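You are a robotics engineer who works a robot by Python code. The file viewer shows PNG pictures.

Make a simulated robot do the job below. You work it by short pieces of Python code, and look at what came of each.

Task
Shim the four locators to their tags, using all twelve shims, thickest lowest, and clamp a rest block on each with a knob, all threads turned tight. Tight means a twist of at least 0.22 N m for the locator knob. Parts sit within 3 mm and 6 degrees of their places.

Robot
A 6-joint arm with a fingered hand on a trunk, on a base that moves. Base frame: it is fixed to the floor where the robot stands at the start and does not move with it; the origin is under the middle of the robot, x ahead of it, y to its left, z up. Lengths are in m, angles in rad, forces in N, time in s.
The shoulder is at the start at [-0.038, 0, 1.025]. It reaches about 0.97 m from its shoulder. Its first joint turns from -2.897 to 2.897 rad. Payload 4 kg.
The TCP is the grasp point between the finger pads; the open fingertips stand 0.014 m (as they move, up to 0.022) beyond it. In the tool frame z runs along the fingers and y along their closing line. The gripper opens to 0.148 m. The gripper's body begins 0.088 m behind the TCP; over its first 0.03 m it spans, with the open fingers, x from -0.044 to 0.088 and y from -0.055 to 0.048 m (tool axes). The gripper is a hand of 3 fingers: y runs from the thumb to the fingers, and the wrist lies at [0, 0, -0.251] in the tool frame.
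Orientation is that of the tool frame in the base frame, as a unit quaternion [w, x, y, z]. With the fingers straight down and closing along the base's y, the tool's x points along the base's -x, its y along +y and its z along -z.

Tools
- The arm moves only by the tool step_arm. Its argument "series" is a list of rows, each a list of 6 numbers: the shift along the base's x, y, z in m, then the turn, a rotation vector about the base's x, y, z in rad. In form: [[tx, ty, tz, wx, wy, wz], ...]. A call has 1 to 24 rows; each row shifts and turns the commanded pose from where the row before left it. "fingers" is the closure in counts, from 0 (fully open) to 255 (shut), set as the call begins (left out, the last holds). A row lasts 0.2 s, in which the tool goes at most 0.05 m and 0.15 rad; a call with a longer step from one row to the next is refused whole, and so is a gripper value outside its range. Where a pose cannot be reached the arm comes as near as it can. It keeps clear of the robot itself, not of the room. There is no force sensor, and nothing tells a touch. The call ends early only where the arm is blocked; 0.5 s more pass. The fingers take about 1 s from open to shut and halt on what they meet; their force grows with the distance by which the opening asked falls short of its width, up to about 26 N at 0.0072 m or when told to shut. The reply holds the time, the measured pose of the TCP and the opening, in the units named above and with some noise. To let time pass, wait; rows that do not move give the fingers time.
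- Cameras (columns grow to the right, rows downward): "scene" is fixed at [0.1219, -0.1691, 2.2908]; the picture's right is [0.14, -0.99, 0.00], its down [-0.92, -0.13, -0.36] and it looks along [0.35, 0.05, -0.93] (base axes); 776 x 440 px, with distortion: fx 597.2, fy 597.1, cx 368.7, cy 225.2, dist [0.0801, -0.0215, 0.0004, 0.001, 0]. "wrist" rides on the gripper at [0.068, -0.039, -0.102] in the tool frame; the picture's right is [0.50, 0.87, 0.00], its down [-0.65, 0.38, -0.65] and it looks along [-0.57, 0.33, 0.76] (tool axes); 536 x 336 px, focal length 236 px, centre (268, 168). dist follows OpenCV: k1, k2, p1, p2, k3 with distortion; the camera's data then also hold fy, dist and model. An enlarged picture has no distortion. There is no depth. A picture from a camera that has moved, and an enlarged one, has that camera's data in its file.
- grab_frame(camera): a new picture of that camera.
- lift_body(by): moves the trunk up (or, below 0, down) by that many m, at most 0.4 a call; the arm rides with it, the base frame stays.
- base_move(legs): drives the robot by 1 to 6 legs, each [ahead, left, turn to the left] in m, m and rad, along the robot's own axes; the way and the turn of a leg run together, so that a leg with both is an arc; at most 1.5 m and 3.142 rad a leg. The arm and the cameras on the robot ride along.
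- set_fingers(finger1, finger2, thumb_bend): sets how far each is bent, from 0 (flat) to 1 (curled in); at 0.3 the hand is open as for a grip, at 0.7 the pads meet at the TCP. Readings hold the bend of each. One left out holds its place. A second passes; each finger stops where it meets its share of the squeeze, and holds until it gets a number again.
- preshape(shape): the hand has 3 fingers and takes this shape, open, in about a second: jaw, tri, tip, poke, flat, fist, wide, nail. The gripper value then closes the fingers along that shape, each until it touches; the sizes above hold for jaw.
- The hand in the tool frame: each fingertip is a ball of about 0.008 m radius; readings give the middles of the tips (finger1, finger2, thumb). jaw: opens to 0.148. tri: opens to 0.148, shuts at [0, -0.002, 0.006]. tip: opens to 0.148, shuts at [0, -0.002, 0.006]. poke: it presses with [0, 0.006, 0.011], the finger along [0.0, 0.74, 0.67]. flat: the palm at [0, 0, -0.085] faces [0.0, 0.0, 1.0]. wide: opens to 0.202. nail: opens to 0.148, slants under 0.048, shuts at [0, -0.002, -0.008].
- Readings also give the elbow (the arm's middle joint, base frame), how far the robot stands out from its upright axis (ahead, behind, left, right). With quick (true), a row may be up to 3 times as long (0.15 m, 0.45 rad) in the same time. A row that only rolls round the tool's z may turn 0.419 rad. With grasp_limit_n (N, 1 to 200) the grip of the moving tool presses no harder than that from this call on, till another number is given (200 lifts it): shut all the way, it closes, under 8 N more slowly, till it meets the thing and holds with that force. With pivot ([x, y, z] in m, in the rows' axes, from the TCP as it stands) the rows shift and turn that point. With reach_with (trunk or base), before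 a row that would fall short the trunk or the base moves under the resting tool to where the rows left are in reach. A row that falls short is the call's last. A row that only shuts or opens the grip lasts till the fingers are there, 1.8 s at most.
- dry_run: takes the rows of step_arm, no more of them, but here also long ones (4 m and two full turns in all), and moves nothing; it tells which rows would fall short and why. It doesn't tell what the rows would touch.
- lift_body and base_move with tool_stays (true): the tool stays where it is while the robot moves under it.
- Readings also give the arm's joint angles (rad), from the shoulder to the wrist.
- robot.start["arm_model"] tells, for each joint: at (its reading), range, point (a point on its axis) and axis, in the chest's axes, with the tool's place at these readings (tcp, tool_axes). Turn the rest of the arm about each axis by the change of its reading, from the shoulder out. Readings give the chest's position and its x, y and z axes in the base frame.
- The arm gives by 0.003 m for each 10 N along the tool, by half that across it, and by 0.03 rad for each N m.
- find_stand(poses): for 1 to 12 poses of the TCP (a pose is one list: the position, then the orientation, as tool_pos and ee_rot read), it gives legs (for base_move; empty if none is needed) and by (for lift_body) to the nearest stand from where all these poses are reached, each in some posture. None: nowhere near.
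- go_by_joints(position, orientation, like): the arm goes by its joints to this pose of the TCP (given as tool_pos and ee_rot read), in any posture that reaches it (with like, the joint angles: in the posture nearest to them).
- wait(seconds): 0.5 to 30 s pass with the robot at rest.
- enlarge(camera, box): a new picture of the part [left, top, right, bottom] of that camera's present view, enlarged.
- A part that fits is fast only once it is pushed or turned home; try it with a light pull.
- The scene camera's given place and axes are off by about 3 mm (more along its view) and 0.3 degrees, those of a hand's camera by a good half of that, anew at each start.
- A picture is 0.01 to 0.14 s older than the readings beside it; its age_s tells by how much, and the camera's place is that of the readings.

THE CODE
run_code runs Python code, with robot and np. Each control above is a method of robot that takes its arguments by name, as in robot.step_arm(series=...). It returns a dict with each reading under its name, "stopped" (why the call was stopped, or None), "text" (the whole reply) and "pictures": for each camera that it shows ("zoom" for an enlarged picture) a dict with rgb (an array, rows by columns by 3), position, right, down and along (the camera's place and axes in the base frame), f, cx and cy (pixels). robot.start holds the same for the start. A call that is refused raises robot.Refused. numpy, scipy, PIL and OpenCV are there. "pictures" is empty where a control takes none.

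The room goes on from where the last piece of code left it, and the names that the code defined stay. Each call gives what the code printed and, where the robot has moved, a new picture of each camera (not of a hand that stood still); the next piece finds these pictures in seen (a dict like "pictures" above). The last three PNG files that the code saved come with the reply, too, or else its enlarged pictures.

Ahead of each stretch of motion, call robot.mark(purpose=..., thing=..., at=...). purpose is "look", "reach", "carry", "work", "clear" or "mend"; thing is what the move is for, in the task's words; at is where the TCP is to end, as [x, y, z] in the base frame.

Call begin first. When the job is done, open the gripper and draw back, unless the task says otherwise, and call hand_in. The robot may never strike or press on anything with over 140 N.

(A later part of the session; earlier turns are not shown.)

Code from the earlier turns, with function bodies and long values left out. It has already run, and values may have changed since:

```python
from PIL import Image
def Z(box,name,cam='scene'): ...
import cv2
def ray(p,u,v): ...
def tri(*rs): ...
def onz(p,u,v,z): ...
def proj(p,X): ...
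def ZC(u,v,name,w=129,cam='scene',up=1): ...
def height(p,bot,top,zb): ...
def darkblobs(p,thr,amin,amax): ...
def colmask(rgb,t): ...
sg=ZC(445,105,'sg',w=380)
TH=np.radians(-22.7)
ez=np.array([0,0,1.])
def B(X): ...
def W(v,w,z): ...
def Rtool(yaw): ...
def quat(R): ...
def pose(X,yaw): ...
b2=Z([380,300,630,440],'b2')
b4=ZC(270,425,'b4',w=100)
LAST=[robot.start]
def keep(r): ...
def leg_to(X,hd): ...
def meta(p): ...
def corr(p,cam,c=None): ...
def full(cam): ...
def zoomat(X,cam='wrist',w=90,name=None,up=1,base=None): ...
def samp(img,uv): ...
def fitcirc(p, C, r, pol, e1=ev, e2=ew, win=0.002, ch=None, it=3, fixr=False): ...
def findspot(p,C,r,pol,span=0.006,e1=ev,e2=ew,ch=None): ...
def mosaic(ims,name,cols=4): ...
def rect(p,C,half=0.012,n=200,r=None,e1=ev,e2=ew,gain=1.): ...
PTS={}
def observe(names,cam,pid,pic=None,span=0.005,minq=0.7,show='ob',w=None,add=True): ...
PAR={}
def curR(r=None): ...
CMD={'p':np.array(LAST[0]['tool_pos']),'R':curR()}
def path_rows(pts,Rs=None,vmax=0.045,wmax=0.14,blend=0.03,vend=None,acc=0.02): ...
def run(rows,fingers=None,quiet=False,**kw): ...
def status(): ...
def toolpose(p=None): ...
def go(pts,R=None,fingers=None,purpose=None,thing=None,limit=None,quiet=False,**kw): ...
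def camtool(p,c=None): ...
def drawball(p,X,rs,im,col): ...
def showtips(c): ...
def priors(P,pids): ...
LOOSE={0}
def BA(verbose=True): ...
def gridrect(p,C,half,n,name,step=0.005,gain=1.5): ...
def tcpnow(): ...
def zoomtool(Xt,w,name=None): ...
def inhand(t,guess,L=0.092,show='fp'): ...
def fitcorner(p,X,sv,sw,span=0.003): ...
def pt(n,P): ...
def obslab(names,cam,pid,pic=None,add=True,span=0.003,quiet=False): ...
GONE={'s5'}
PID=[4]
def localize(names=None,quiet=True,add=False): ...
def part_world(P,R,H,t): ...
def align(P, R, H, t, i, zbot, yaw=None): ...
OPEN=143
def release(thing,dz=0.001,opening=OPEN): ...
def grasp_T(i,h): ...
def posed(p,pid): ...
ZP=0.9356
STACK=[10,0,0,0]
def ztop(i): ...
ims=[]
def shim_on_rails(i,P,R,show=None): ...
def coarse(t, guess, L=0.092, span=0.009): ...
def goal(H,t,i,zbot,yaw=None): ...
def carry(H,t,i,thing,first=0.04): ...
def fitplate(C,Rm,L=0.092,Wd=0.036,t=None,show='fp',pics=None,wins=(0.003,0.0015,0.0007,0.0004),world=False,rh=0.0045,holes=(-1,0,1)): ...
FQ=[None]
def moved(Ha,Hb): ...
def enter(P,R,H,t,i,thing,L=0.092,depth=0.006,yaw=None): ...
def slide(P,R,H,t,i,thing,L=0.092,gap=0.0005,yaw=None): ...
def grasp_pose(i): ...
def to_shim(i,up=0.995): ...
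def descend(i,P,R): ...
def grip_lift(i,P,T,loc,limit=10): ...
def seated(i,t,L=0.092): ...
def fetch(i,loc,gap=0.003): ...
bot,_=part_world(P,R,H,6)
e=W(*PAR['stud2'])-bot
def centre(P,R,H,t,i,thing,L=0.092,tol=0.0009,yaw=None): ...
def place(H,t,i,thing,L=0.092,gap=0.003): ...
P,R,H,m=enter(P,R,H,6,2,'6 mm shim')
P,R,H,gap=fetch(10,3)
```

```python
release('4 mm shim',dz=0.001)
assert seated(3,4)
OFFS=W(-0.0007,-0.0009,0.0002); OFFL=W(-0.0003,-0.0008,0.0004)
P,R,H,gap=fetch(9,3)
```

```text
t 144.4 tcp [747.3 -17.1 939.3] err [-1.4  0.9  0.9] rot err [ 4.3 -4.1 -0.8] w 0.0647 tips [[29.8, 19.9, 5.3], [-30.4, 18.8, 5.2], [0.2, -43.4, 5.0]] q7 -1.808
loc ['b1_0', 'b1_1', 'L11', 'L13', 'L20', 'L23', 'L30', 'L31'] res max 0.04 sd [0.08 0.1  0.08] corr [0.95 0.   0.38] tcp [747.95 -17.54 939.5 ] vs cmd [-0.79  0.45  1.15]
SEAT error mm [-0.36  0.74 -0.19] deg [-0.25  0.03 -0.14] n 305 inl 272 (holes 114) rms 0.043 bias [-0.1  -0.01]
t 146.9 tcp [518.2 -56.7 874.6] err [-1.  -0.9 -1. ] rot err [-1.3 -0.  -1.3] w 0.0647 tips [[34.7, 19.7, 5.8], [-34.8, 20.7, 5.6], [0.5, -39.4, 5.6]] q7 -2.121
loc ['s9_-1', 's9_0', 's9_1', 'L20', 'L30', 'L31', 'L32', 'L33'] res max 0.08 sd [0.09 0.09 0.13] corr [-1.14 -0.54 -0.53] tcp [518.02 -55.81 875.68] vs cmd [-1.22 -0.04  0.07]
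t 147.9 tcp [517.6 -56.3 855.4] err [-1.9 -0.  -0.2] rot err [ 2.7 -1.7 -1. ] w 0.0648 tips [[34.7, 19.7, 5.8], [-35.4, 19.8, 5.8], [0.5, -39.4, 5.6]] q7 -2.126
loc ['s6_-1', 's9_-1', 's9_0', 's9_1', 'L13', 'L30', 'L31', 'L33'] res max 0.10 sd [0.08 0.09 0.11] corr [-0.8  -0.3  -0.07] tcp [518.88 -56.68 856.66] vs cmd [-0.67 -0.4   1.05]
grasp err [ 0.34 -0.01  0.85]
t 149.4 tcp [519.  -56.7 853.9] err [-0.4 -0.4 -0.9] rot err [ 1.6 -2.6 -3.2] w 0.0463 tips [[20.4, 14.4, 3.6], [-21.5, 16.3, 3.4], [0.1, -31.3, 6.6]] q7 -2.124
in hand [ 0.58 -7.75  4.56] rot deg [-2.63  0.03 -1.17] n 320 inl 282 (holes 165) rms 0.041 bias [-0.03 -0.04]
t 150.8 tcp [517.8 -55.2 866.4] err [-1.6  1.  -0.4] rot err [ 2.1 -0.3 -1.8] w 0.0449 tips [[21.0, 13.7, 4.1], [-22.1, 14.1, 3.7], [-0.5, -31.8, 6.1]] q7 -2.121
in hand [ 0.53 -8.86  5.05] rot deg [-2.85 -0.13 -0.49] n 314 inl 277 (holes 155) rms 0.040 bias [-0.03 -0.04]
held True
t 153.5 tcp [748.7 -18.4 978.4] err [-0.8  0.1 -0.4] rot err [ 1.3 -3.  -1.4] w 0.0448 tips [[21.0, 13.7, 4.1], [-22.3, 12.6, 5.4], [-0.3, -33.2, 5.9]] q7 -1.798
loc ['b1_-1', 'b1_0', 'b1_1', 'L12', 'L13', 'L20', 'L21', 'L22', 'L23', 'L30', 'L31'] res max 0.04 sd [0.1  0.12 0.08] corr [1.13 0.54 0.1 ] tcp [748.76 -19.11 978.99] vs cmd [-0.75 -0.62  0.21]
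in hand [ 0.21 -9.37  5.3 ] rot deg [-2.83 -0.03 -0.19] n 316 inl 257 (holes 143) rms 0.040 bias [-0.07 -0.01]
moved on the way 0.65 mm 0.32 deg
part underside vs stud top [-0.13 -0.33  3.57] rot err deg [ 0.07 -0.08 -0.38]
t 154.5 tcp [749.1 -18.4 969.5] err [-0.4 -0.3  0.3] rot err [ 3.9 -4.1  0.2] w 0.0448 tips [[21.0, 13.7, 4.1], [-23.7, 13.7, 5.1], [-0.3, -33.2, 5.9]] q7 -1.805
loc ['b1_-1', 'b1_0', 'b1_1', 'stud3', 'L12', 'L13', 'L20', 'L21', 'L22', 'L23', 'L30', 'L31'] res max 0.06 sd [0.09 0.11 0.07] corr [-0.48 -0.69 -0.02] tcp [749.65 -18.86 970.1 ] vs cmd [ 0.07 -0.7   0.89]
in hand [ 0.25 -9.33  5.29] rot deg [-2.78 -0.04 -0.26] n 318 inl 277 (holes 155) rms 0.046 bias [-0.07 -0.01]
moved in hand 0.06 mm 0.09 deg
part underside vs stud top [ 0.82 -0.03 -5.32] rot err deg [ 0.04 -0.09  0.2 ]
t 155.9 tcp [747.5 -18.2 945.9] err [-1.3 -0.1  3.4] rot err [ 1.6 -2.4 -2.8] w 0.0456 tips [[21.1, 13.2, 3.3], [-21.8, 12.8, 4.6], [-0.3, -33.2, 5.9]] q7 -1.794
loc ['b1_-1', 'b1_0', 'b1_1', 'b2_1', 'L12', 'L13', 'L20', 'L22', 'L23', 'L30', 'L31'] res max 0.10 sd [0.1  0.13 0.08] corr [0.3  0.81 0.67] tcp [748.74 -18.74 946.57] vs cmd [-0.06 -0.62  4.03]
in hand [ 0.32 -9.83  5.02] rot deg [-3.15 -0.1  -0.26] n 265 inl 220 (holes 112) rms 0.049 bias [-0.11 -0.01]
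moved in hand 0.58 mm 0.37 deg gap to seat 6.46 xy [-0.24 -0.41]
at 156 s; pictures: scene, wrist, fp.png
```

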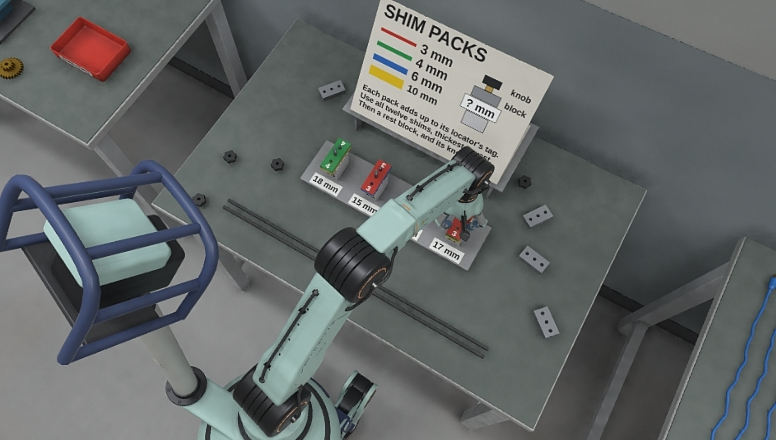

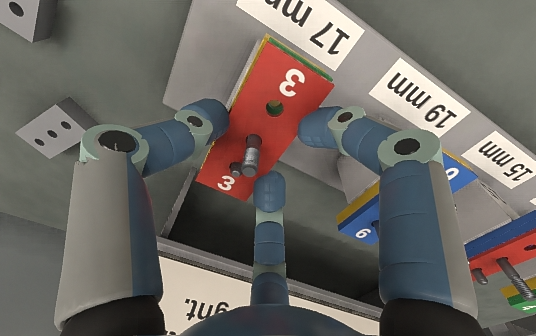

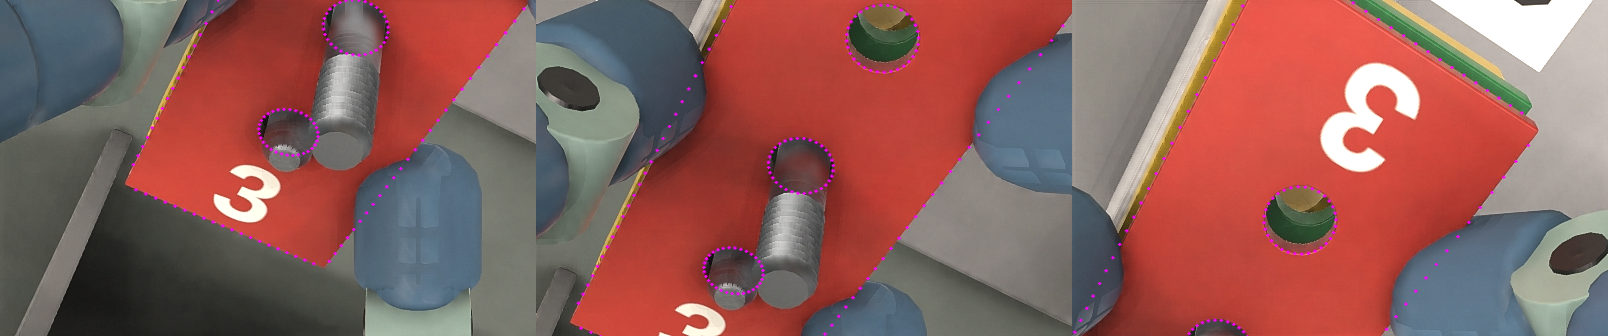

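```python
release('3 mm shim',dz=0.0)
assert seated(3,3)
OFFS=W(-0.0007,-0.0006,0.0003); OFFL=W(-0.0003,-0.0005,0.0004)
P,R,H,gap=fetch(6,2)
```

```text
t 157.2 tcp [748.2 -19.9 942.1] err [-0.6 -1.8 -0.4] rot err [ 1.5 -0.7 -3.2] w 0.0656 tips [[34.5, 20.8, 6.0], [-35.8, 20.1, 4.6], [-0.1, -40.3, 6.4]] q7 -1.794
loc ['b1_0', 'b1_1', 'b2_1', 'L13', 'L20', 'L23', 'L30', 'L31'] res max 0.04 sd [0.08 0.11 0.07] corr [ 0.5   0.36 -0.81] tcp [748.56 -18.78 943.56] vs cmd [-0.25 -0.66  1.02]
SEAT error mm [ 0.45  0.31 -0.1 ] deg [-0.27  0.06 -0.24] n 311 inl 279 (holes 119) rms 0.043 bias [-0.09 -0.01]
t 159.8 tcp [516.8 130.3 876.3] err [-2.   0.4  0.8] rot err [-3.6  1.2  1.1] w 0.0652 tips [[34.5, 20.8, 6.0], [-35.5, 19.9, 6.4], [-0.1, -40.3, 6.4]] q7 -1.433
loc ['s6_-1', 's6_0', 's6_1', 'L02', 'L03', 'L12', 'L13', 'L20', 'L21', 'L30', 'L31'] res max 0.06 sd [0.07 0.08 0.11] corr [-0.51 -0.31 -0.5 ] tcp [516.17 130.91 876.96] vs cmd [-2.7   0.93  1.44]
t 160.7 tcp [519.  128.9 856.2] err [-1.1 -0.2  0.7] rot err [-1.2  1.4  1.8] w 0.0651 tips [[34.5, 20.8, 6.0], [-35.8, 20.0, 6.4], [-0.1, -40.3, 6.4]] q7 -1.435
loc ['s6_-1', 's6_0', 's6_1', 'L12', 'L13', 'L20', 'L21', 'L30', 'L31'] res max 0.07 sd [0.09 0.08 0.12] corr [-0.33 -0.5   0.47] tcp [518.77 128.92 856.62] vs cmd [-1.3  -0.14  1.11]
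grasp err [ 0.6  -0.46  0.81]
t 162.4 tcp [517.8 127.8 855.3] err [-2.  -1.5  0.6] rot err [-2.4  0.8  3.4] w 0.0464 tips [[21.4, 16.8, 3.6], [-20.8, 15.7, 4.3], [-0.3, -31.0, 6.4]] q7 -1.431
in hand [ 0.35 -7.94  4.35] rot deg [-2.91 -0.04 -0.07] n 311 inl 276 (holes 159) rms 0.036 bias [-0.02 -0.05]
t 163.9 tcp [519.3 126.8 866.9] err [-0.5 -2.5  0.2] rot err [-0.5  0.4  0.3] w 0.0454 tips [[22.1, 15.1, 5.5], [-21.8, 14.3, 3.9], [-0.4, -31.4, 6.1]] q7 -1.442
in hand [ 0.26 -8.75  4.82] rot deg [-2.64  0.22  0.09] n 317 inl 274 (holes 153) rms 0.038 bias [-0.03 -0.04]
held True
t 166.5 tcp [748.2 101.  979.1] err [-0.6 -0.1  0.6] rot err [ 2.9 -1.2 -1.2] w 0.0452 tips [[22.4, 13.9, 4.8], [-21.8, 14.8, 5.4], [-0.4, -31.4, 6.1]] q7 -1.574
loc ['L02', 'L03', 'L10', 'L11', 'L12', 'L13', 'L20', 'L21'] res max 0.05 sd [0.11 0.11 0.18] corr [-0.26  0.42  0.44] tcp [748.2  100.68 979.69] vs cmd [-0.57 -0.42  1.18]
in hand [-0.01 -9.03  5.13] rot deg [-2.44  0.14  0.28] n 320 inl 252 (holes 137) rms 0.040 bias [-0.06 -0.01]
moved on the way 0.50 mm 0.30 deg
part underside vs stud top [ 0.   -0.2   4.45] rot err deg [-0.03 -0.16 -0.26]
t 167.6 tcp [746.4  99.9 968. ] err [-2.4 -1.4 -0.1] rot err [ 2.1 -3.8 -6.2] w 0.0451 tips [[22.4, 13.9, 4.8], [-21.8, 14.8, 5.4], [-0.4, -31.4, 6.1]] q7 -1.574
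loc ['L02', 'L03', 'L10', 'L11', 'L12', 'L13', 'L20', 'L21'] res max 0.06 sd [0.11 0.11 0.18] corr [ 0.85 -1.14  0.78] tcp [747.85 100.2  968.92] vs cmd [-0.89 -1.09  0.86]
in hand [ 0.09 -9.06  4.99] rot deg [-2.41  0.17  0.07] n 305 inl 257 (holes 135) rms 0.046 bias [-0.05 -0.04]
moved in hand 0.17 mm 0.22 deg
part underside vs stud top [-0.44 -0.71 -6.18] rot err deg [-0.08 -0.11 -0.06]
t 168.9 tcp [749.2 101.6 942.5] err [ 0.  -0.4  0.1] rot err [ 0.7 -5.8  2.6] w 0.0451 tips [[22.4, 13.9, 4.8], [-21.8, 14.8, 5.4], [-0.4, -31.4, 6.1]] q7 -1.578
loc ['L02', 'L03', 'L10', 'L12', 'L13', 'L20', 'L21'] res max 0.06 sd [0.1  0.11 0.18] corr [-0.17  1.18  0.9 ] tcp [748.26 101.52 942.23] vs cmd [-0.93 -0.47 -0.13]
in hand [ 0.09 -9.15  4.87] rot deg [-2.36  0.35  0.1 ] n 266 inl 238 (holes 110) rms 0.044 bias [-0.14 -0.05]
moved in hand 0.15 mm 0.19 deg gap to seat 2.16 xy [0.04 0.53]
at 169 s; pictures: scene, wrist, fp.png
```

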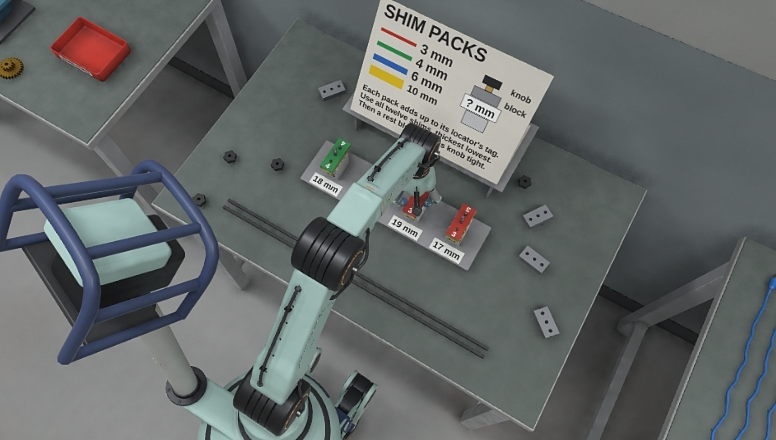

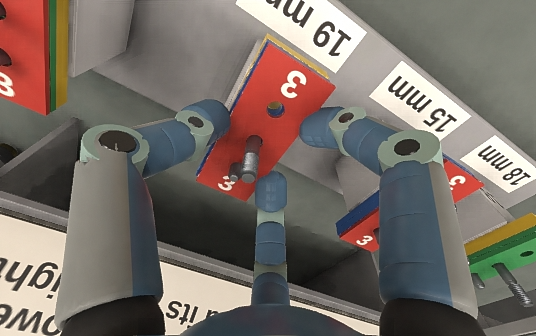

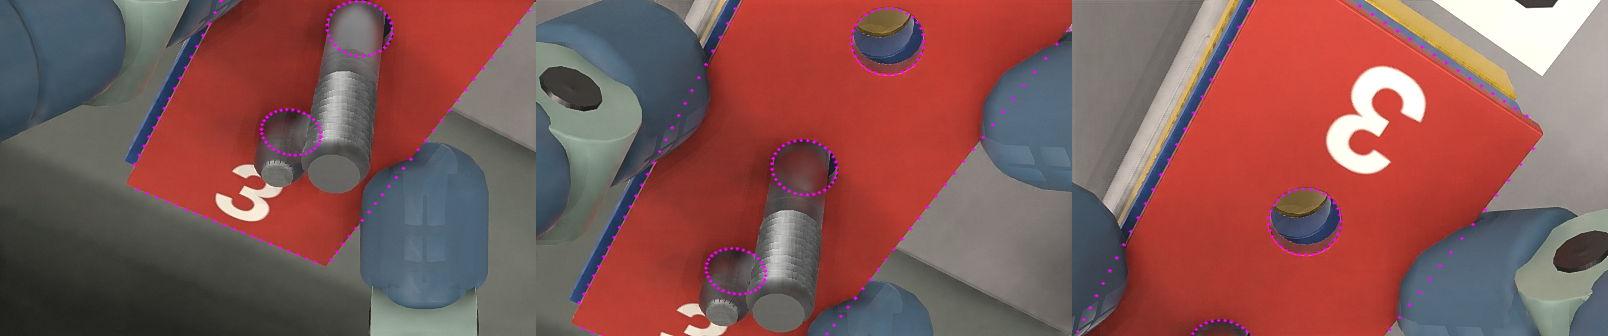

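```python
release('3 mm shim',dz=0.0005)
assert seated(2,3); print(STACK)
wp=full('wrist'); q=camtool(wp)
def fingerpt(q,uv,ang,off):
    o,d=ray(q,*uv); e=np.array([np.cos(ang),np.sin(ang),0]); n=np.array([-e[1],e[0],0]); s=np.sign(o@n)
    X=o+d*((s*off-o@n)/(d@n)); return round(X@e*1000,1),round(X[2]*1000,1)
Image.fromarray(wp['rgb']).resize((1072,672),Image.BICUBIC).save('wv.png')
pp=ZC(510,170,'pp',w=129); kn=ZC(320,385,'kn',w=180)
```

```text
t 170.1 tcp [749.2 101.7 942.9] err [-0.  -0.3  1. ] rot err [ 0.7 -6.1  2.6] w 0.0652 tips [[35.1, 20.7, 6.2], [-33.6, 20.0, 6.3], [-0.8, -41.3, 5.9]] q7 -1.578
loc ['L03', 'L10', 'L13', 'L20', 'L21'] res max 0.06 sd [0.1  0.12 0.19] corr [-0.15  1.19  0.79] tcp [748.27 101.64 942.54] vs cmd [-0.92 -0.35  0.68]
SEAT error mm [ 0.16 -0.03 -0.15] deg [-0.53  0.06  0.5 ] n 306 inl 277 (holes 125) rms 0.043 bias [-0.14  0.  ]
[18, 15, 19, 17]
at 170 s; pictures: scene, wrist, wv.png, pp.png, kn.png
```

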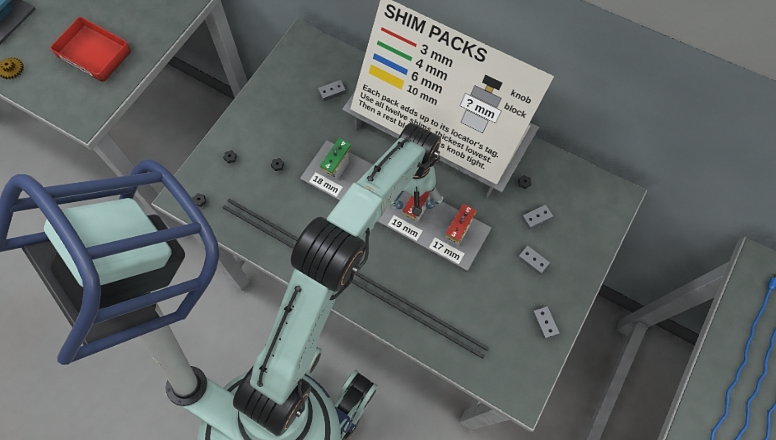

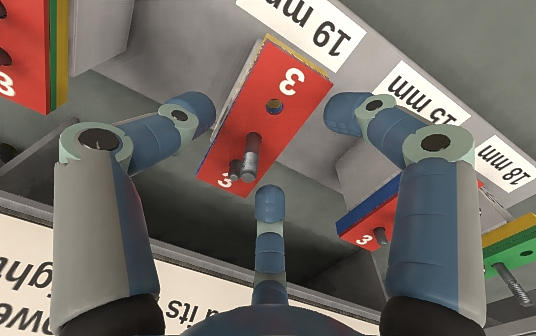

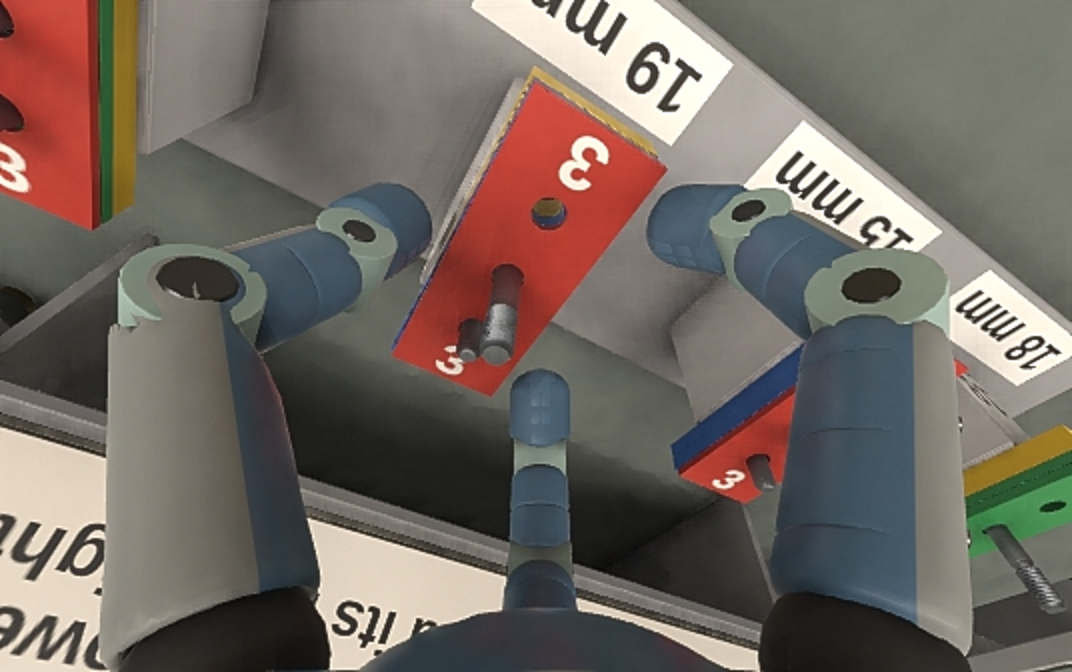

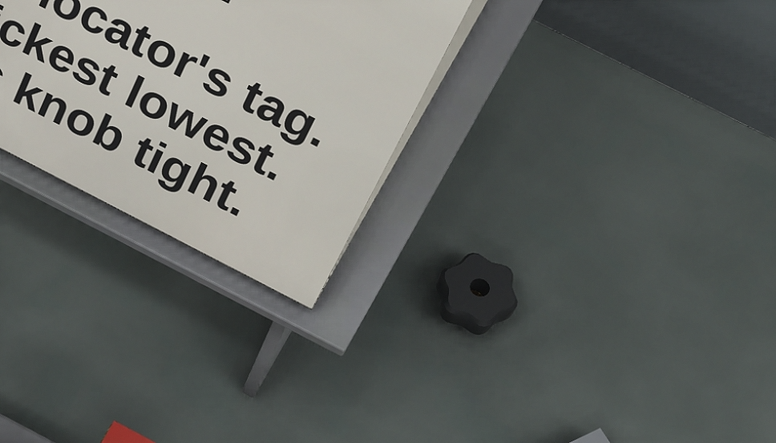

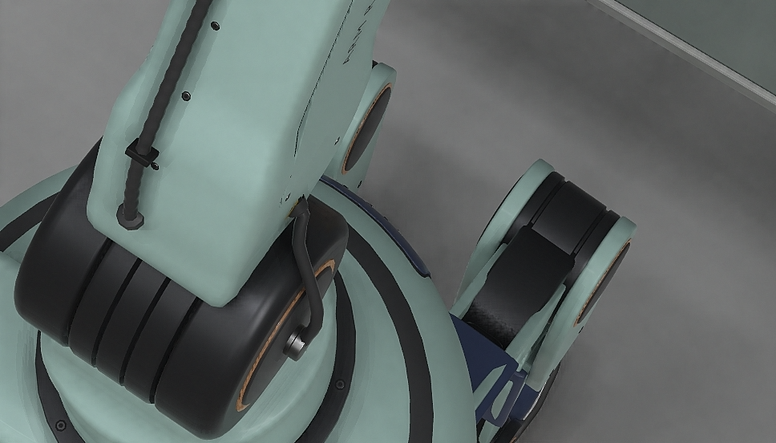

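```python
for nm,uv,off in (('distal',(374.5,105),0.009),('knuckle',(435.5,142.5),0.011),('base',(430,308),0.008)): print(nm,fingerpt(q,uv,np.radians(30),off))
for nm,uv,off in (('distal',(179.5,115),0.009),('knuckle',(99,139),0.011),('base',(110,308),0.008)): print(nm,fingerpt(q,uv,np.radians(-90),off))
kc=corr(kn,'scene'); x,y,h=LAST[0]['robot x, y, heading']
def RB(X): d=X[:2]-[x,y]; return np.array([d@[np.cos(h),np.sin(h)],d@[-np.sin(h),np.cos(h)],X[2]])
for z in (0.1,0.3,0.5,0.6,0.7,0.8,0.9): print(z,'knee R',RB(onz(kc,590,186,z)),'knee L start',onz(corr(b4,'scene'),468,381,z)[:2],'body front',RB(onz(kc,380,215,z)),RB(onz(kc,430,280,z)))
pc=corr(pp,'scene')
print('leg',height(pc,(250,395),(282,324),0.8405))
for z in (0.905,0.915,0.925,0.935): print(z,'plat corner',B(onz(pc,345,349,z)),B(onz(pc,541,3,z)),'sign corner',B(onz(pc,313,307,z)))
sc=corr(sg,'scene')
for z in (1.1,1.15,1.2,1.25,1.3): print(z,B(onz(sc,612,156,z)),B(onz(sc,258,0,z)))
print(PAR['k3'],PAR['b0'],PAR['b1'],PAR['b2'],PAR['b3'],PAR['z'])
```

```text
distal (np.float64(54.6), np.float64(-12.7))
knuckle (np.float64(60.9), np.float64(-46.4))
base (np.float64(40.7), np.float64(-85.0))
distal (np.float64(47.7), np.float64(-15.0))
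knuckle (np.float64(62.5), np.float64(-46.1))
base (np.float64(41.0), np.float64(-85.1))
0.1 knee R [ 0.1877 -0.0841  0.1   ] knee L start [0.1593 0.1448] body front [0.0792 0.0524 0.1   ] [ 0.0566 -0.0104  0.1   ]
0.3 knee R [ 0.1672 -0.0973  0.3   ] knee L start [0.1559 0.1161] body front [0.0686 0.0268 0.3   ] [ 0.048  -0.0303  0.3   ]
0.5 knee R [ 0.1466 -0.1104  0.5   ] knee L start [0.1526 0.0874] body front [0.0579 0.0012 0.5   ] [ 0.0394 -0.0502  0.5   ]
0.6 knee R [ 0.1363 -0.117   0.6   ] knee L start [0.151  0.0731] body front [ 0.0526 -0.0116  0.6   ] [ 0.0351 -0.0601  0.6   ]
0.7 knee R [ 0.126  -0.1235  0.7   ] knee L start [0.1493 0.0587] body front [ 0.0472 -0.0244  0.7   ] [ 0.0308 -0.07    0.7   ]
0.8 knee R [ 0.1157 -0.1301  0.8   ] knee L start [0.1477 0.0444] body front [ 0.0419 -0.0372  0.8   ] [ 0.0265 -0.08    0.8   ]
0.9 knee R [ 0.1055 -0.1367  0.9   ] knee L start [0.146 0.03 ] body front [ 0.0366 -0.05    0.9   ] [ 0.0222 -0.0899  0.9   ]
leg (array([ 0.7926, -0.3848,  0.8405]), np.float64(0.07477874468083612), np.float64(0.00011407843464302878))
0.905 plat corner [ 0.8882 -0.0767  0.905 ] [ 1.0828 -0.0766  0.905 ] sign corner [ 0.8988 -0.0563  0.905 ]
0.915 plat corner [ 0.8831 -0.077   0.915 ] [ 1.0763 -0.0769  0.915 ] sign corner [ 0.8936 -0.0567  0.915 ]
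0.925 plat corner [ 0.8779 -0.0772  0.925 ] [ 1.0697 -0.0771  0.925 ] sign corner [ 0.8884 -0.0571  0.925 ]
0.935 plat corner [ 0.8728 -0.0774  0.935 ] [ 1.0632 -0.0773  0.935 ] sign corner [ 0.8832 -0.0575  0.935 ]
1.1 [ 1.113  -0.0515  1.1   ] [1.098  0.4087 1.1   ]
1.15 [ 1.0738 -0.0539  1.15  ] [1.0594 0.3869 1.15  ]
1.2 [ 1.0345 -0.0563  1.2   ] [1.0208 0.3652 1.2   ]
1.25 [ 0.9953 -0.0587  1.25  ] [0.9822 0.3435 1.25  ]
1.3 [ 0.956  -0.0611  1.3   ] [0.9436 0.3217 1.3   ]
[ 0.9672 -0.1135] [ 0.9503  0.4747 -0.6212] [ 0.8968 -0.1842 -0.5729] [ 0.7861 -0.2264  1.3886] [ 0.657  -0.3177  0.855 ] [0.8484 0.8586 0.8623]
at 170 s; pictures: none, as the robot has not moved
```

```python
robot.mark(purpose='clear',thing='3 mm shim',at=[float(a) for a in CMD['p']+ez*0.08])
r=keep(robot.lift_body(by=0.08)); print(r['text'])
kn=ZC(320,385,'kn',w=180)
bc=corr(b2,'scene'); print([B(onz(bc,*u,0)) for u in [(247,385),(285,408),(263,350)]])
```

```text
time_s: 171.7
tool_pos: [0.7281, -0.1945, 1.02]
ee_rot: [-0.002, 0.191, 0.981, -0.023]
gripper_width: 0.0653
shape: jaw
bend: [0.52, 0.53, 0.52]
fingertips: [[0.0354, 0.0204, 0.0058], [-0.0336, 0.02, 0.0063], [-0.0008, -0.0413, 0.0059]]
joint angles: [0.017, 0.424, 0.0, 1.473, -0.045, 1.089, -1.576]
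elbow: [0.4335, -0.0547, 1.3985]
trunk travel left (down, up): [-0.255, 0.062]
robot x, y, heading: [0.2453, 0.0266, -0.395]
stands out: [0.599, 0.291, 0.358, 0.26]
chest position: [0.1907, 0.0515, 1.1074]
chest axes: [[0.9128, -0.3799, -0.1501], [0.3842, 0.9232, 0.0], [0.1386, -0.0576, 0.9887]]
[array([ 0.4482, -0.3258,  0.    ]), array([ 0.4484, -0.3751,  0.    ]), array([ 0.4922, -0.3236,  0.    ])]
at 172 s; pictures: scene, wrist, kn.png
```

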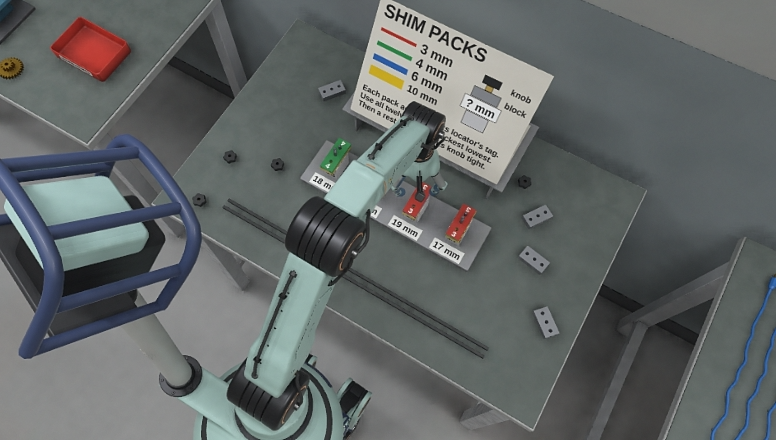

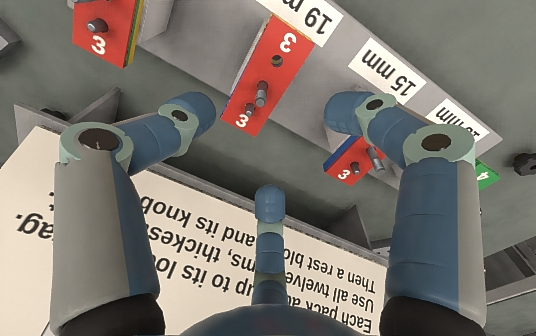

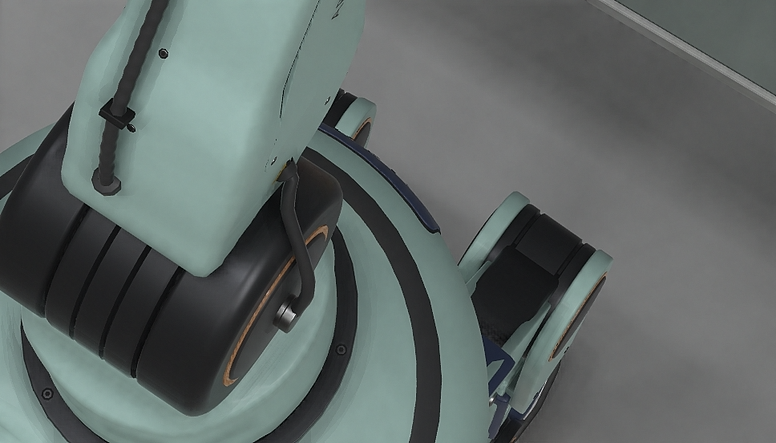

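```python
kc=corr(kn,'scene'); print([RB(onz(kc,385,165,z)) for z in (0.75,0.85,0.95)],'edge',B(onz(kc,700,55,0.8404)),B(onz(kc,680,52,0.81)))
CMD['p']=CMD['p']+ez*0.08
CMD['p'][2]=LAST[0]['tool_pos'][2]+0.0005
def block_pose(i,yaw):
    g=PAR[f'b{i}']; Rg=Rtool(TH+yaw); return W(g[0],g[1],0.8515)-Rg.apply([0,-0.009,0.0059]),Rg
S=W(0.315,-0.04,0); x,y,h=LAST[0]['robot x, y, heading']; dS=S-np.array([x,y,0])
T,Rg=block_pose(1,PAR['b1'][2]); Th=T.copy(); Th[2]=1.0
robot.mark(purpose='reach',thing='rest block',at=[float(a) for a in T])
go([Th-dS],Rg,OPEN,acc=0.02)
r=keep(robot.base_move(legs=[leg_to(S,h)])); print(r['text'])
```

```text
[array([ 0.07  , -0.0181,  0.75  ]), array([ 0.063 , -0.0317,  0.85  ]), array([ 0.056 , -0.0453,  0.95  ])] edge [ 0.4203 -0.0294  0.8404] [ 0.421  -0.0171  0.81  ]
t 173.5 tcp [800.1 -18.6 999.5] err [-2.6 -1.1 -0.5] rot err [2.2 1.2 1.1] w 0.0653 tips [[35.4, 20.4, 5.8], [-33.6, 20.0, 6.3], [-0.8, -41.3, 5.9]] q7 -1.243
time_s: 175.9
tool_pos: [0.7603, -0.5096, 1.0]
ee_rot: [0.0, 0.465, 0.885, 0.0]
gripper_width: 0.0653
shape: jaw
bend: [0.52, 0.53, 0.52]
fingertips: [[0.0354, 0.0204, 0.0058], [-0.0336, 0.02, 0.0063], [-0.0008, -0.0413, 0.0059]]
joint angles: [0.234, 0.642, 0.0, 1.152, 0.038, 1.203, -1.243]
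elbow: [0.4878, -0.3103, 1.3399]
trunk travel left (down, up): [-0.255, 0.062]
robot x, y, heading: [0.274, -0.1576, -0.396]
stands out: [0.658, 0.29, 0.357, 0.26]
chest position: [0.2208, -0.1338, 1.1071]
chest axes: [[0.9121, -0.3813, -0.1507], [0.3858, 0.9226, 0.0002], [0.139, -0.0583, 0.9886]]
at 176 s; pictures: scene, wrist
```

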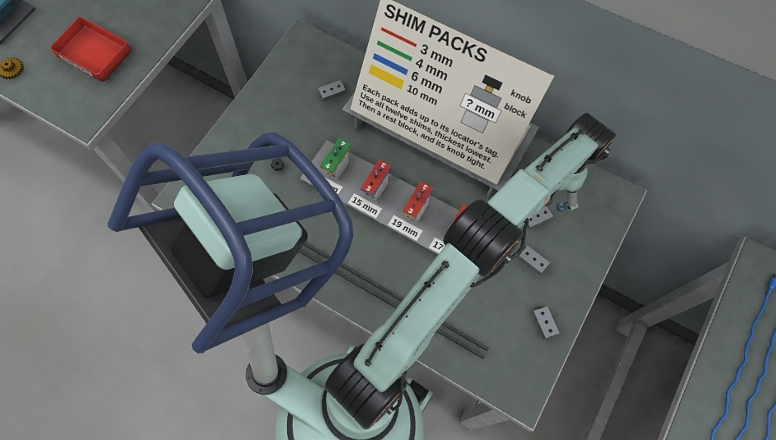

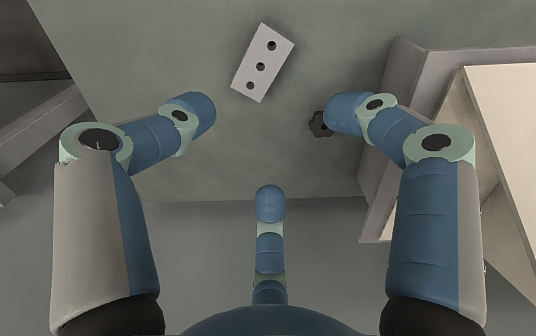

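```python
a,b,R=tcpnow(); CMD['p']=0.5*(a+b)+W(0.001,0.0005,0); CMD['R']=Rg
P,R=localize(add=True); LOOSE.add(PID[0])
pA=ZC(430,70,'pA',w=200,cam='wrist',up=2); pidA=PID[0]
go([T+ez*0.028],Rg,None,acc=0.017,vend=0.006)
P,R=localize(add=True); LOOSE.add(PID[0]); pidB=PID[0]
kB=zoomat(PTS['k3'][0]-ez*0.008,w=90,name='kB',up=2)
```

```text
loc ['b1_-1', 'b1_0', 'b1_1'] res max 0.04 sd [0.18 0.14 0.51] corr [ 0.31  1.39 -0.11] tcp [ 898.22 -176.37 1000.55] vs cmd [-0.76  0.37  0.22]
t 177.2 tcp [ 899.3 -175.2  884.7] err [-2.4  1.4 -0.7] rot err [ 1.   0.3 -0.6] w 0.0653 tips [[35.4, 20.4, 5.8], [-33.6, 20.0, 6.3], [-0.8, -41.3, 5.9]] q7 -1.244
loc ['k3', 'b1_-1', 'b1_0', 'b1_1'] res max 0.14 sd [0.14 0.11 0.22] corr [ 0.6  -0.29 -0.05] tcp [ 900.83 -175.5   885.72] vs cmd [-0.89  1.15  0.32]
at 177 s; pictures: scene, wrist, pA.png, kB.png
```

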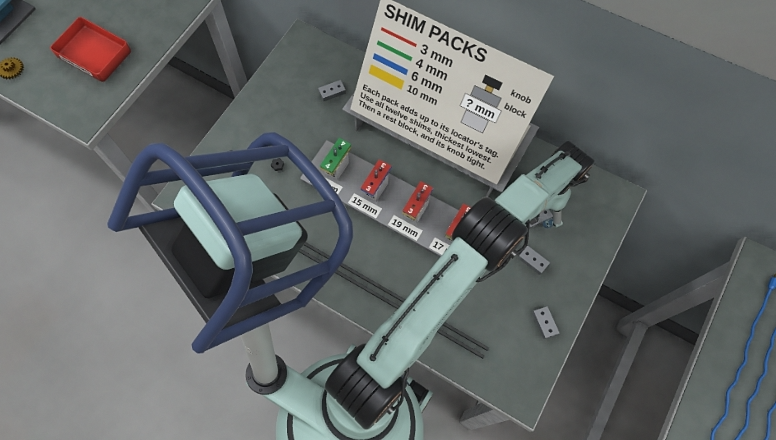

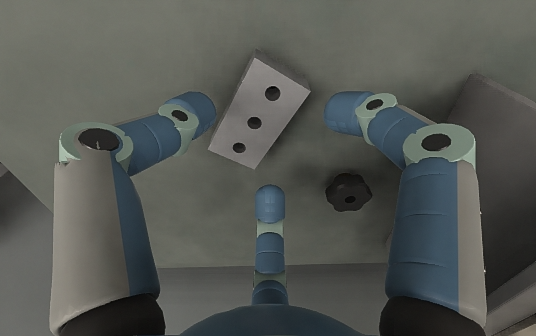

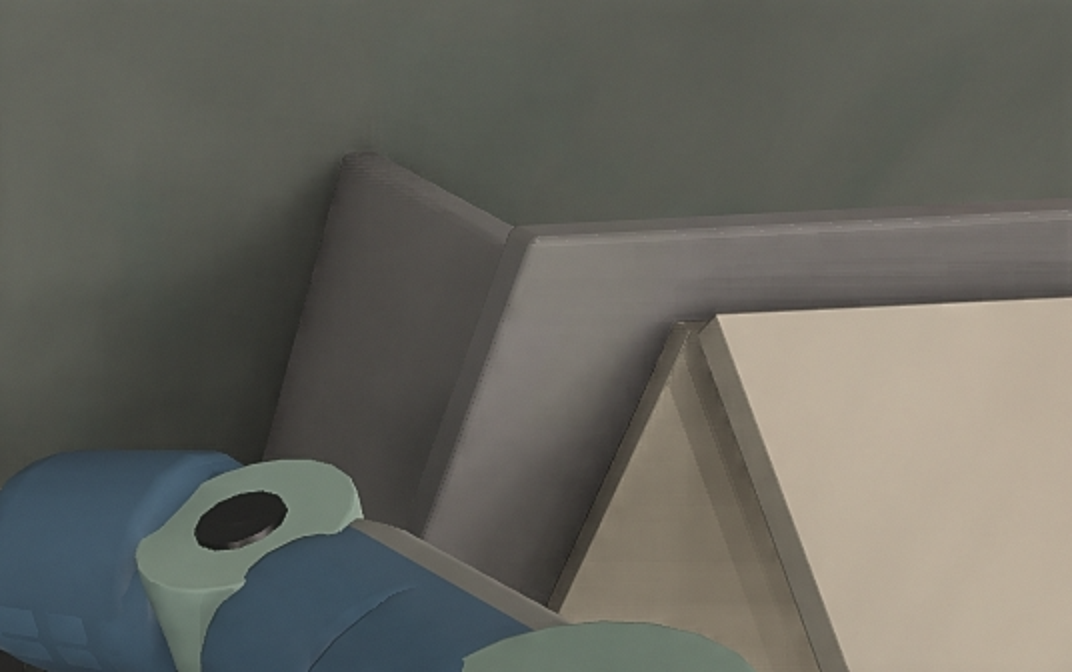

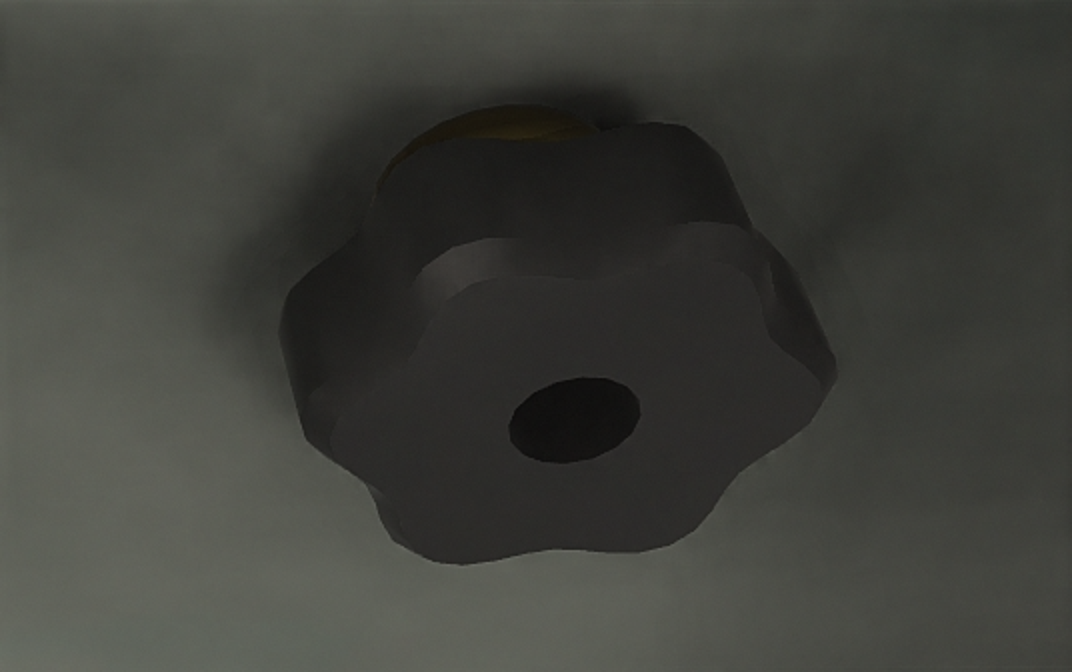

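```python
BA(('wrist','z','b1','k3'))
P,R=localize()
def grip_block(i,P,R,yaw,loc):
    T,Rg=block_pose(i,yaw); off=P-CMD['p']; off[:2]*=0.8; off[2]=0.0003
    go([T-off],(Rg*R.inv())*CMD['R'],None,'reach','rest block',acc=0.012,vend=0.004)
    P,R=localize(); print('grasp err',(B(P-T)*1000).round(2)); assert np.abs(P-T).max()<0.0022
    GONE.add(f'b{i}')
    run([[0]*6],fingers=255,grasp_limit_n=12)
    H=inhand(18,coarse(18,[0,-0.009,-0.0012]),0.068,show=None)
    st=PAR[f'stud{loc}']; robot.mark(purpose='carry',thing='rest block',at=[float(a) for a in W(st[0],st[1]+0.009,ZP+0.017)])
    run([[0,0,0.001,0,0,0],[0,0,0.003,0,0,0],[0,0,0.008,0,0,0]])
    H2=inhand(18,coarse(18,H[0]),0.068); ok=H2[0][2]<H[0][2]+0.003 and FQ[0][0]>120
    print('held',ok); return H2,ok
H,ok=grip_block(1,P,R,PAR['b1'][2],1)
```

```text
rms wrist 0.035 scene 0.059 max 0.13 L11 ('scene', 0)
b1 [ 896.81 -184.26 -573.13] [0.64 0.44 1.74]
k3 [ 967.25 -113.54] [0.64 0.46]
z [848.46 858.58 862.33] [0.64 0.67 0.64]
wrist [-0.93  0.36 -0.24 -0.25  1.8  -1.5 ] [0.21 0.47 0.68 0.52 0.62 0.64]
zl [858.81] [0.64]
loc ['k3', 'b1_-1', 'b1_0', 'b1_1'] res max 0.08 sd [0.13 0.1  0.2 ] corr [ 0.56 -0.34 -0.04] tcp [ 900.79 -175.55  885.74] vs cmd [-0.94  1.1   0.34]
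t 178.3 tcp [ 901.  -176.9  857. ] err [-1.5  0.7 -0.1] rot err [ 2.  -0.6  1.6] w 0.0653 tips [[35.4, 20.4, 5.8], [-33.6, 20.0, 6.3], [-0.8, -41.3, 5.9]] q7 -1.246
loc ['k3', 'b1_-1', 'b1_0', 'b1_1'] res max 0.06 sd [0.13 0.09 0.17] corr [ 0.94 -0.57  0.19] tcp [ 901.92 -176.85  858.15] vs cmd [-0.53  0.73  1.05]
grasp err [ 0.22 -0.15  0.75]
t 179.9 tcp [ 900.8 -176.9  856.7] err [-1.6  0.7 -0.4] rot err [ 1.4 -0.1  1.7] w 0.0439 tips [[17.1, 15.1, 2.4], [-18.6, 15.3, 4.0], [-0.2, -32.3, 6.0]] q7 -1.246
in hand [-0.04 -8.82 -0.65] rot deg [-0.07  0.    0.  ] n 358 inl 337 (holes 217) rms 0.026 bias [ 0.04 -0.03]
t 181.0 tcp [ 900.9 -176.7  869.3] err [-1.6  0.8  0.2] rot err [ 3.3  1.4 -0.6] w 0.0436 tips [[17.1, 15.1, 2.4], [-17.5, 14.5, 2.8], [-0.2, -32.3, 6.0]] q7 -1.246
in hand [-0.12 -8.89 -0.42] rot deg [-0.99  0.18 -0.02] n 357 inl 353 (holes 221) rms 0.023 bias [ 0.03 -0.01]
held True
at 181 s; pictures: scene, wrist, fp.png
```

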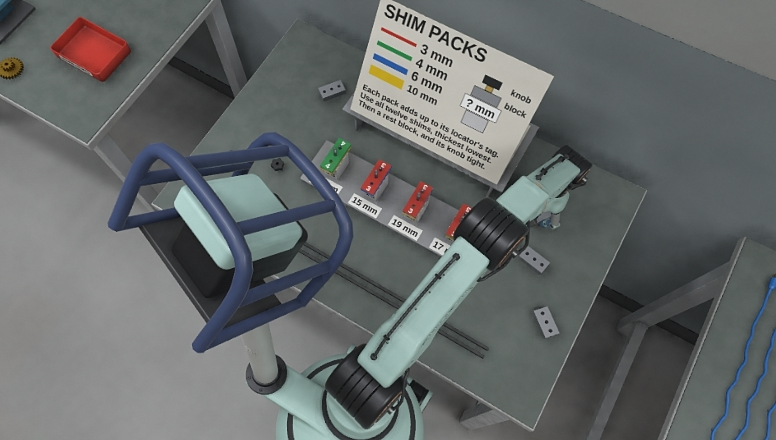

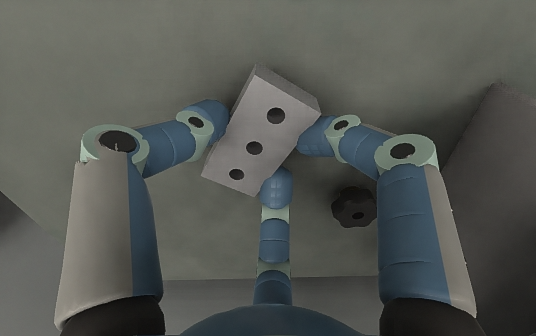

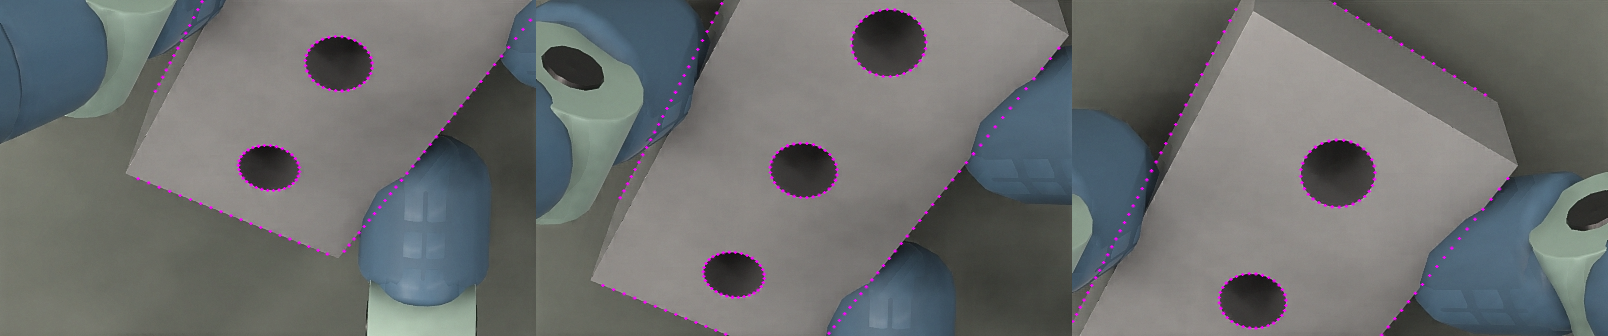

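```python
def carry_block(H,i,via):
    Pt,Rt=goal(H,18,i,PAR[f'stud{i}'][2]+0.004); Pt=Pt-OFFL
    rows=path_rows(via+[Pt+ez*0.02,Pt],Rt,blend=[0.04]*len(via)+[0.018],acc=0.014,vend=0.003)
    for k in range(0,len(rows),24):
        pre=np.sum(rows[:k],axis=0).tolist() if k else None
        t=robot.dry_run(series=([pre] if k else [])+rows[k:k+23])['text']; assert t.startswith('every'),t
    robot.mark(purpose='carry',thing='rest block',at=[float(a) for a in Pt])
    run(rows)
    P,R=localize();H0=H;H=inhand(18,coarse(18,H[0]),0.068); m=moved(H0,H); print('moved on the way %.2f mm %.2f deg'%m,len(rows),'rows')
    assert FQ[0][0]>150 and m[0]<3 and m[1]<5
    return P,R,H
def seat_block(P,R,H,i):
    P,R,H=centre(P,R,H,18,i,'rest block',0.068)
    P,R,H,m=enter(P,R,H,18,i,'rest block',0.068)
    assert m[0]<1.0 and m[1]<2 and (P-CMD['p'])[2]<0.0025
    return slide(P,R,H,18,i,'rest block',0.068,gap=0.0)
OFFL=W(-0.0005,0.0008,0.0005)
P,R,H=carry_block(H,1,[W(0.89,-0.177,0.95),W(0.76,-0.13,1.015)])
P,R,H,gap=seat_block(P,R,H,1)
```

```text
t 184.7 tcp [746.5 219.1 988.9] err [-1.8 -0.6  0.5] rot err [ 5.7  1.2 -0.8] w 0.0428 tips [[16.0, 14.3, 3.5], [-16.6, 13.9, 2.1], [-0.2, -32.3, 6.0]] q7 -0.981
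loc ['stud2', 'L00', 'L01', 'L02', 'L03', 'L10', 'L11'] res max 0.08 sd [0.1  0.11 0.11] corr [-0.36  0.35 -0.33] tcp [746.89 219.16 989.95] vs cmd [-1.35 -0.54  1.53]
in hand [-0.28 -9.01 -0.2 ] rot deg [-1.84  0.03 -0.2 ] n 357 inl 351 (holes 221) rms 0.028 bias [ 0.03 -0.01]
moved on the way 0.30 mm 0.89 deg 16 rows
part underside vs stud top [-0.68 -1.1   4.76] rot err deg [ 1.18 -0.07  0.16]
t 185.4 tcp [746.4 221.7 987. ] err [-2.5  0.7  1.5] rot err [0.1 1.3 2.8] w 0.0428 tips [[16.0, 14.3, 3.5], [-16.6, 13.9, 2.1], [-0.2, -32.3, 6.0]] q7 -0.953
loc ['L00', 'L01', 'L02', 'L03', 'L10', 'L11'] res max 0.06 sd [0.12 0.13 0.22] corr [-0.79 -0.44 -0.5 ] tcp [747.56 221.31 987.24] vs cmd [-1.33  0.31  1.75]
in hand [-0.28 -9.01 -0.19] rot deg [-1.88  0.02 -0.19] n 354 inl 350 (holes 219) rms 0.028 bias [ 0.03 -0.01]
part underside vs stud top [-0.02  0.6   2.28] rot err deg [-0.29 -0.01  0.16]
t 186.6 tcp [747.  219.8 978.2] err [-1.9 -0.5  0.9] rot err [-5.   2.2  5.8] w 0.0428 tips [[16.0, 14.3, 3.5], [-14.7, 15.4, 2.0], [-0.2, -32.3, 6.0]] q7 -0.953
loc ['L00', 'L01', 'L02', 'L03', 'L10', 'L11'] res max 0.08 sd [0.12 0.13 0.22] corr [-0.22  0.35 -0.09] tcp [748.55 220.59 978.18] vs cmd [-0.4   0.27  0.93]
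in hand [-0.17 -8.89 -0.17] rot deg [-1.92 -0.4  -0.32] n 359 inl 349 (holes 219) rms 0.026 bias [ 0.03 -0.01]
moved in hand 0.17 mm 0.45 deg
part underside vs stud top [ 0.97  0.02 -6.81] rot err deg [-0.24 -0.37  0.31]
t 188.1 tcp [746.7 221.1 952.1] err [-1.4  0.9 -0.1] rot err [-0.4 -0.2  2.1] w 0.0428 tips [[16.1, 15.0, 2.2], [-15.0, 15.5, 3.0], [-0.2, -32.3, 6.0]] q7 -0.949
loc ['k2', 'L00', 'L01', 'L02', 'L03', 'L10', 'L11'] res max 0.12 sd [0.11 0.11 0.18] corr [-0.59  1.02 -0.66] tcp [747.27 220.65 953.03] vs cmd [-0.87  0.43  0.83]
in hand [-0.21 -8.9  -0.21] rot deg [-1.89 -0.19 -0.15] n 324 inl 283 (holes 183) rms 0.037 bias [ 0.02 -0.04]
moved in hand 0.05 mm 0.27 deg gap to seat -0.10 xy [-0.49  0.21]
at 188 s; pictures: scene, wrist, fp.png
```

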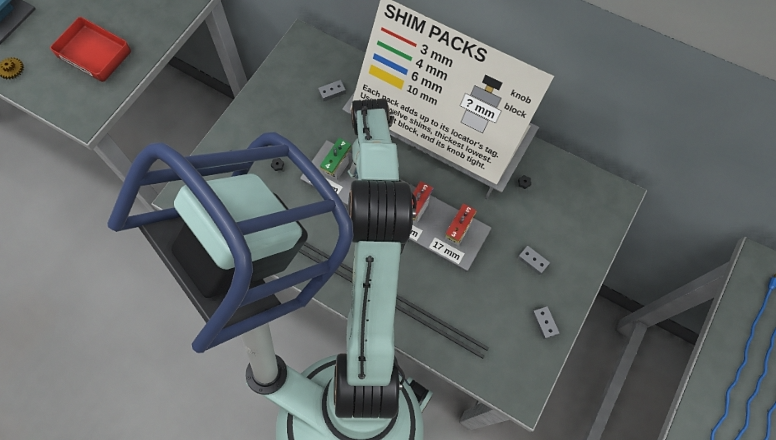

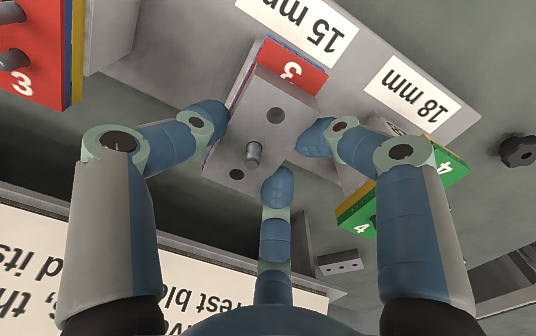

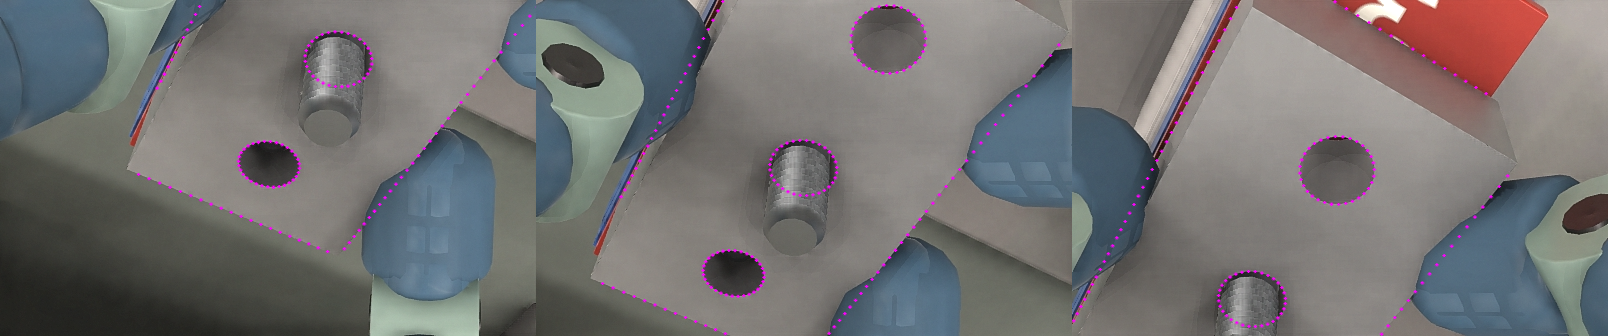

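```python
release('rest block',dz=0.0)
assert seated(1,18,0.068)
qk=posed(kB,pidB); K=PTS['k3'][0]
ims=[]
for z in (0,-0.002,-0.014,-0.022):
    im=gridrect(qk,K+ez*z,0.025,400,None,step=0.005,gain=3.5)
    for rr in (0.009,0.015,0.018): cv2.circle(im,(200,200),int(rr/0.025*200),(255,0,255),1)
    ims.append(im)
mosaic(ims,'g',4)
print(tri(ray(posed(pA,pidA),535/2,238/2),ray(corr(pp,'scene'),345,349)), B(tri(ray(posed(pA,pidA),535/2,238/2),ray(corr(pp,'scene'),345,349))[0]))
print(B(tri(ray(posed(pA,pidA),718/2,315/2),ray(corr(pp,'scene'),313,307))[0]))
k2T=W(*PAR['k2'],0.862)
print(robot.dry_run(series=[[0,0,0.05,0,0,0],[*map(float,k2T+ez*0.1-CMD['p']-ez*0.05),0,0,0],[0,0,-0.1,0,0,0]])['text'])
```

```text
t 189.4 tcp [746.8 221.1 952. ] err [-1.3  0.9 -0.2] rot err [-1.3 -0.1  1.9] w 0.0647 tips [[35.0, 20.6, 5.8], [-34.9, 21.6, 6.2], [-0.3, -41.1, 6.5]] q7 -0.948
loc ['k2', 'L00', 'L03', 'L10', 'L11'] res max 0.10 sd [0.11 0.11 0.19] corr [-0.61  0.99 -0.73] tcp [747.29 220.66 952.93] vs cmd [-0.85  0.44  0.73]
SEAT error mm [-1.49 -0.22  1.69] deg [-2.3   1.75  0.42] n 360 inl 280 (holes 139) rms 0.045 bias [-0.03  0.02]
Traceback (most recent call last):
  File "code66", line 3, in <module>
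    assert seated(1,18,0.068)
           ~~~~~~^^^^^^^^^^^^
AssertionError
at 189 s; pictures: scene, wrist, fp.png
```

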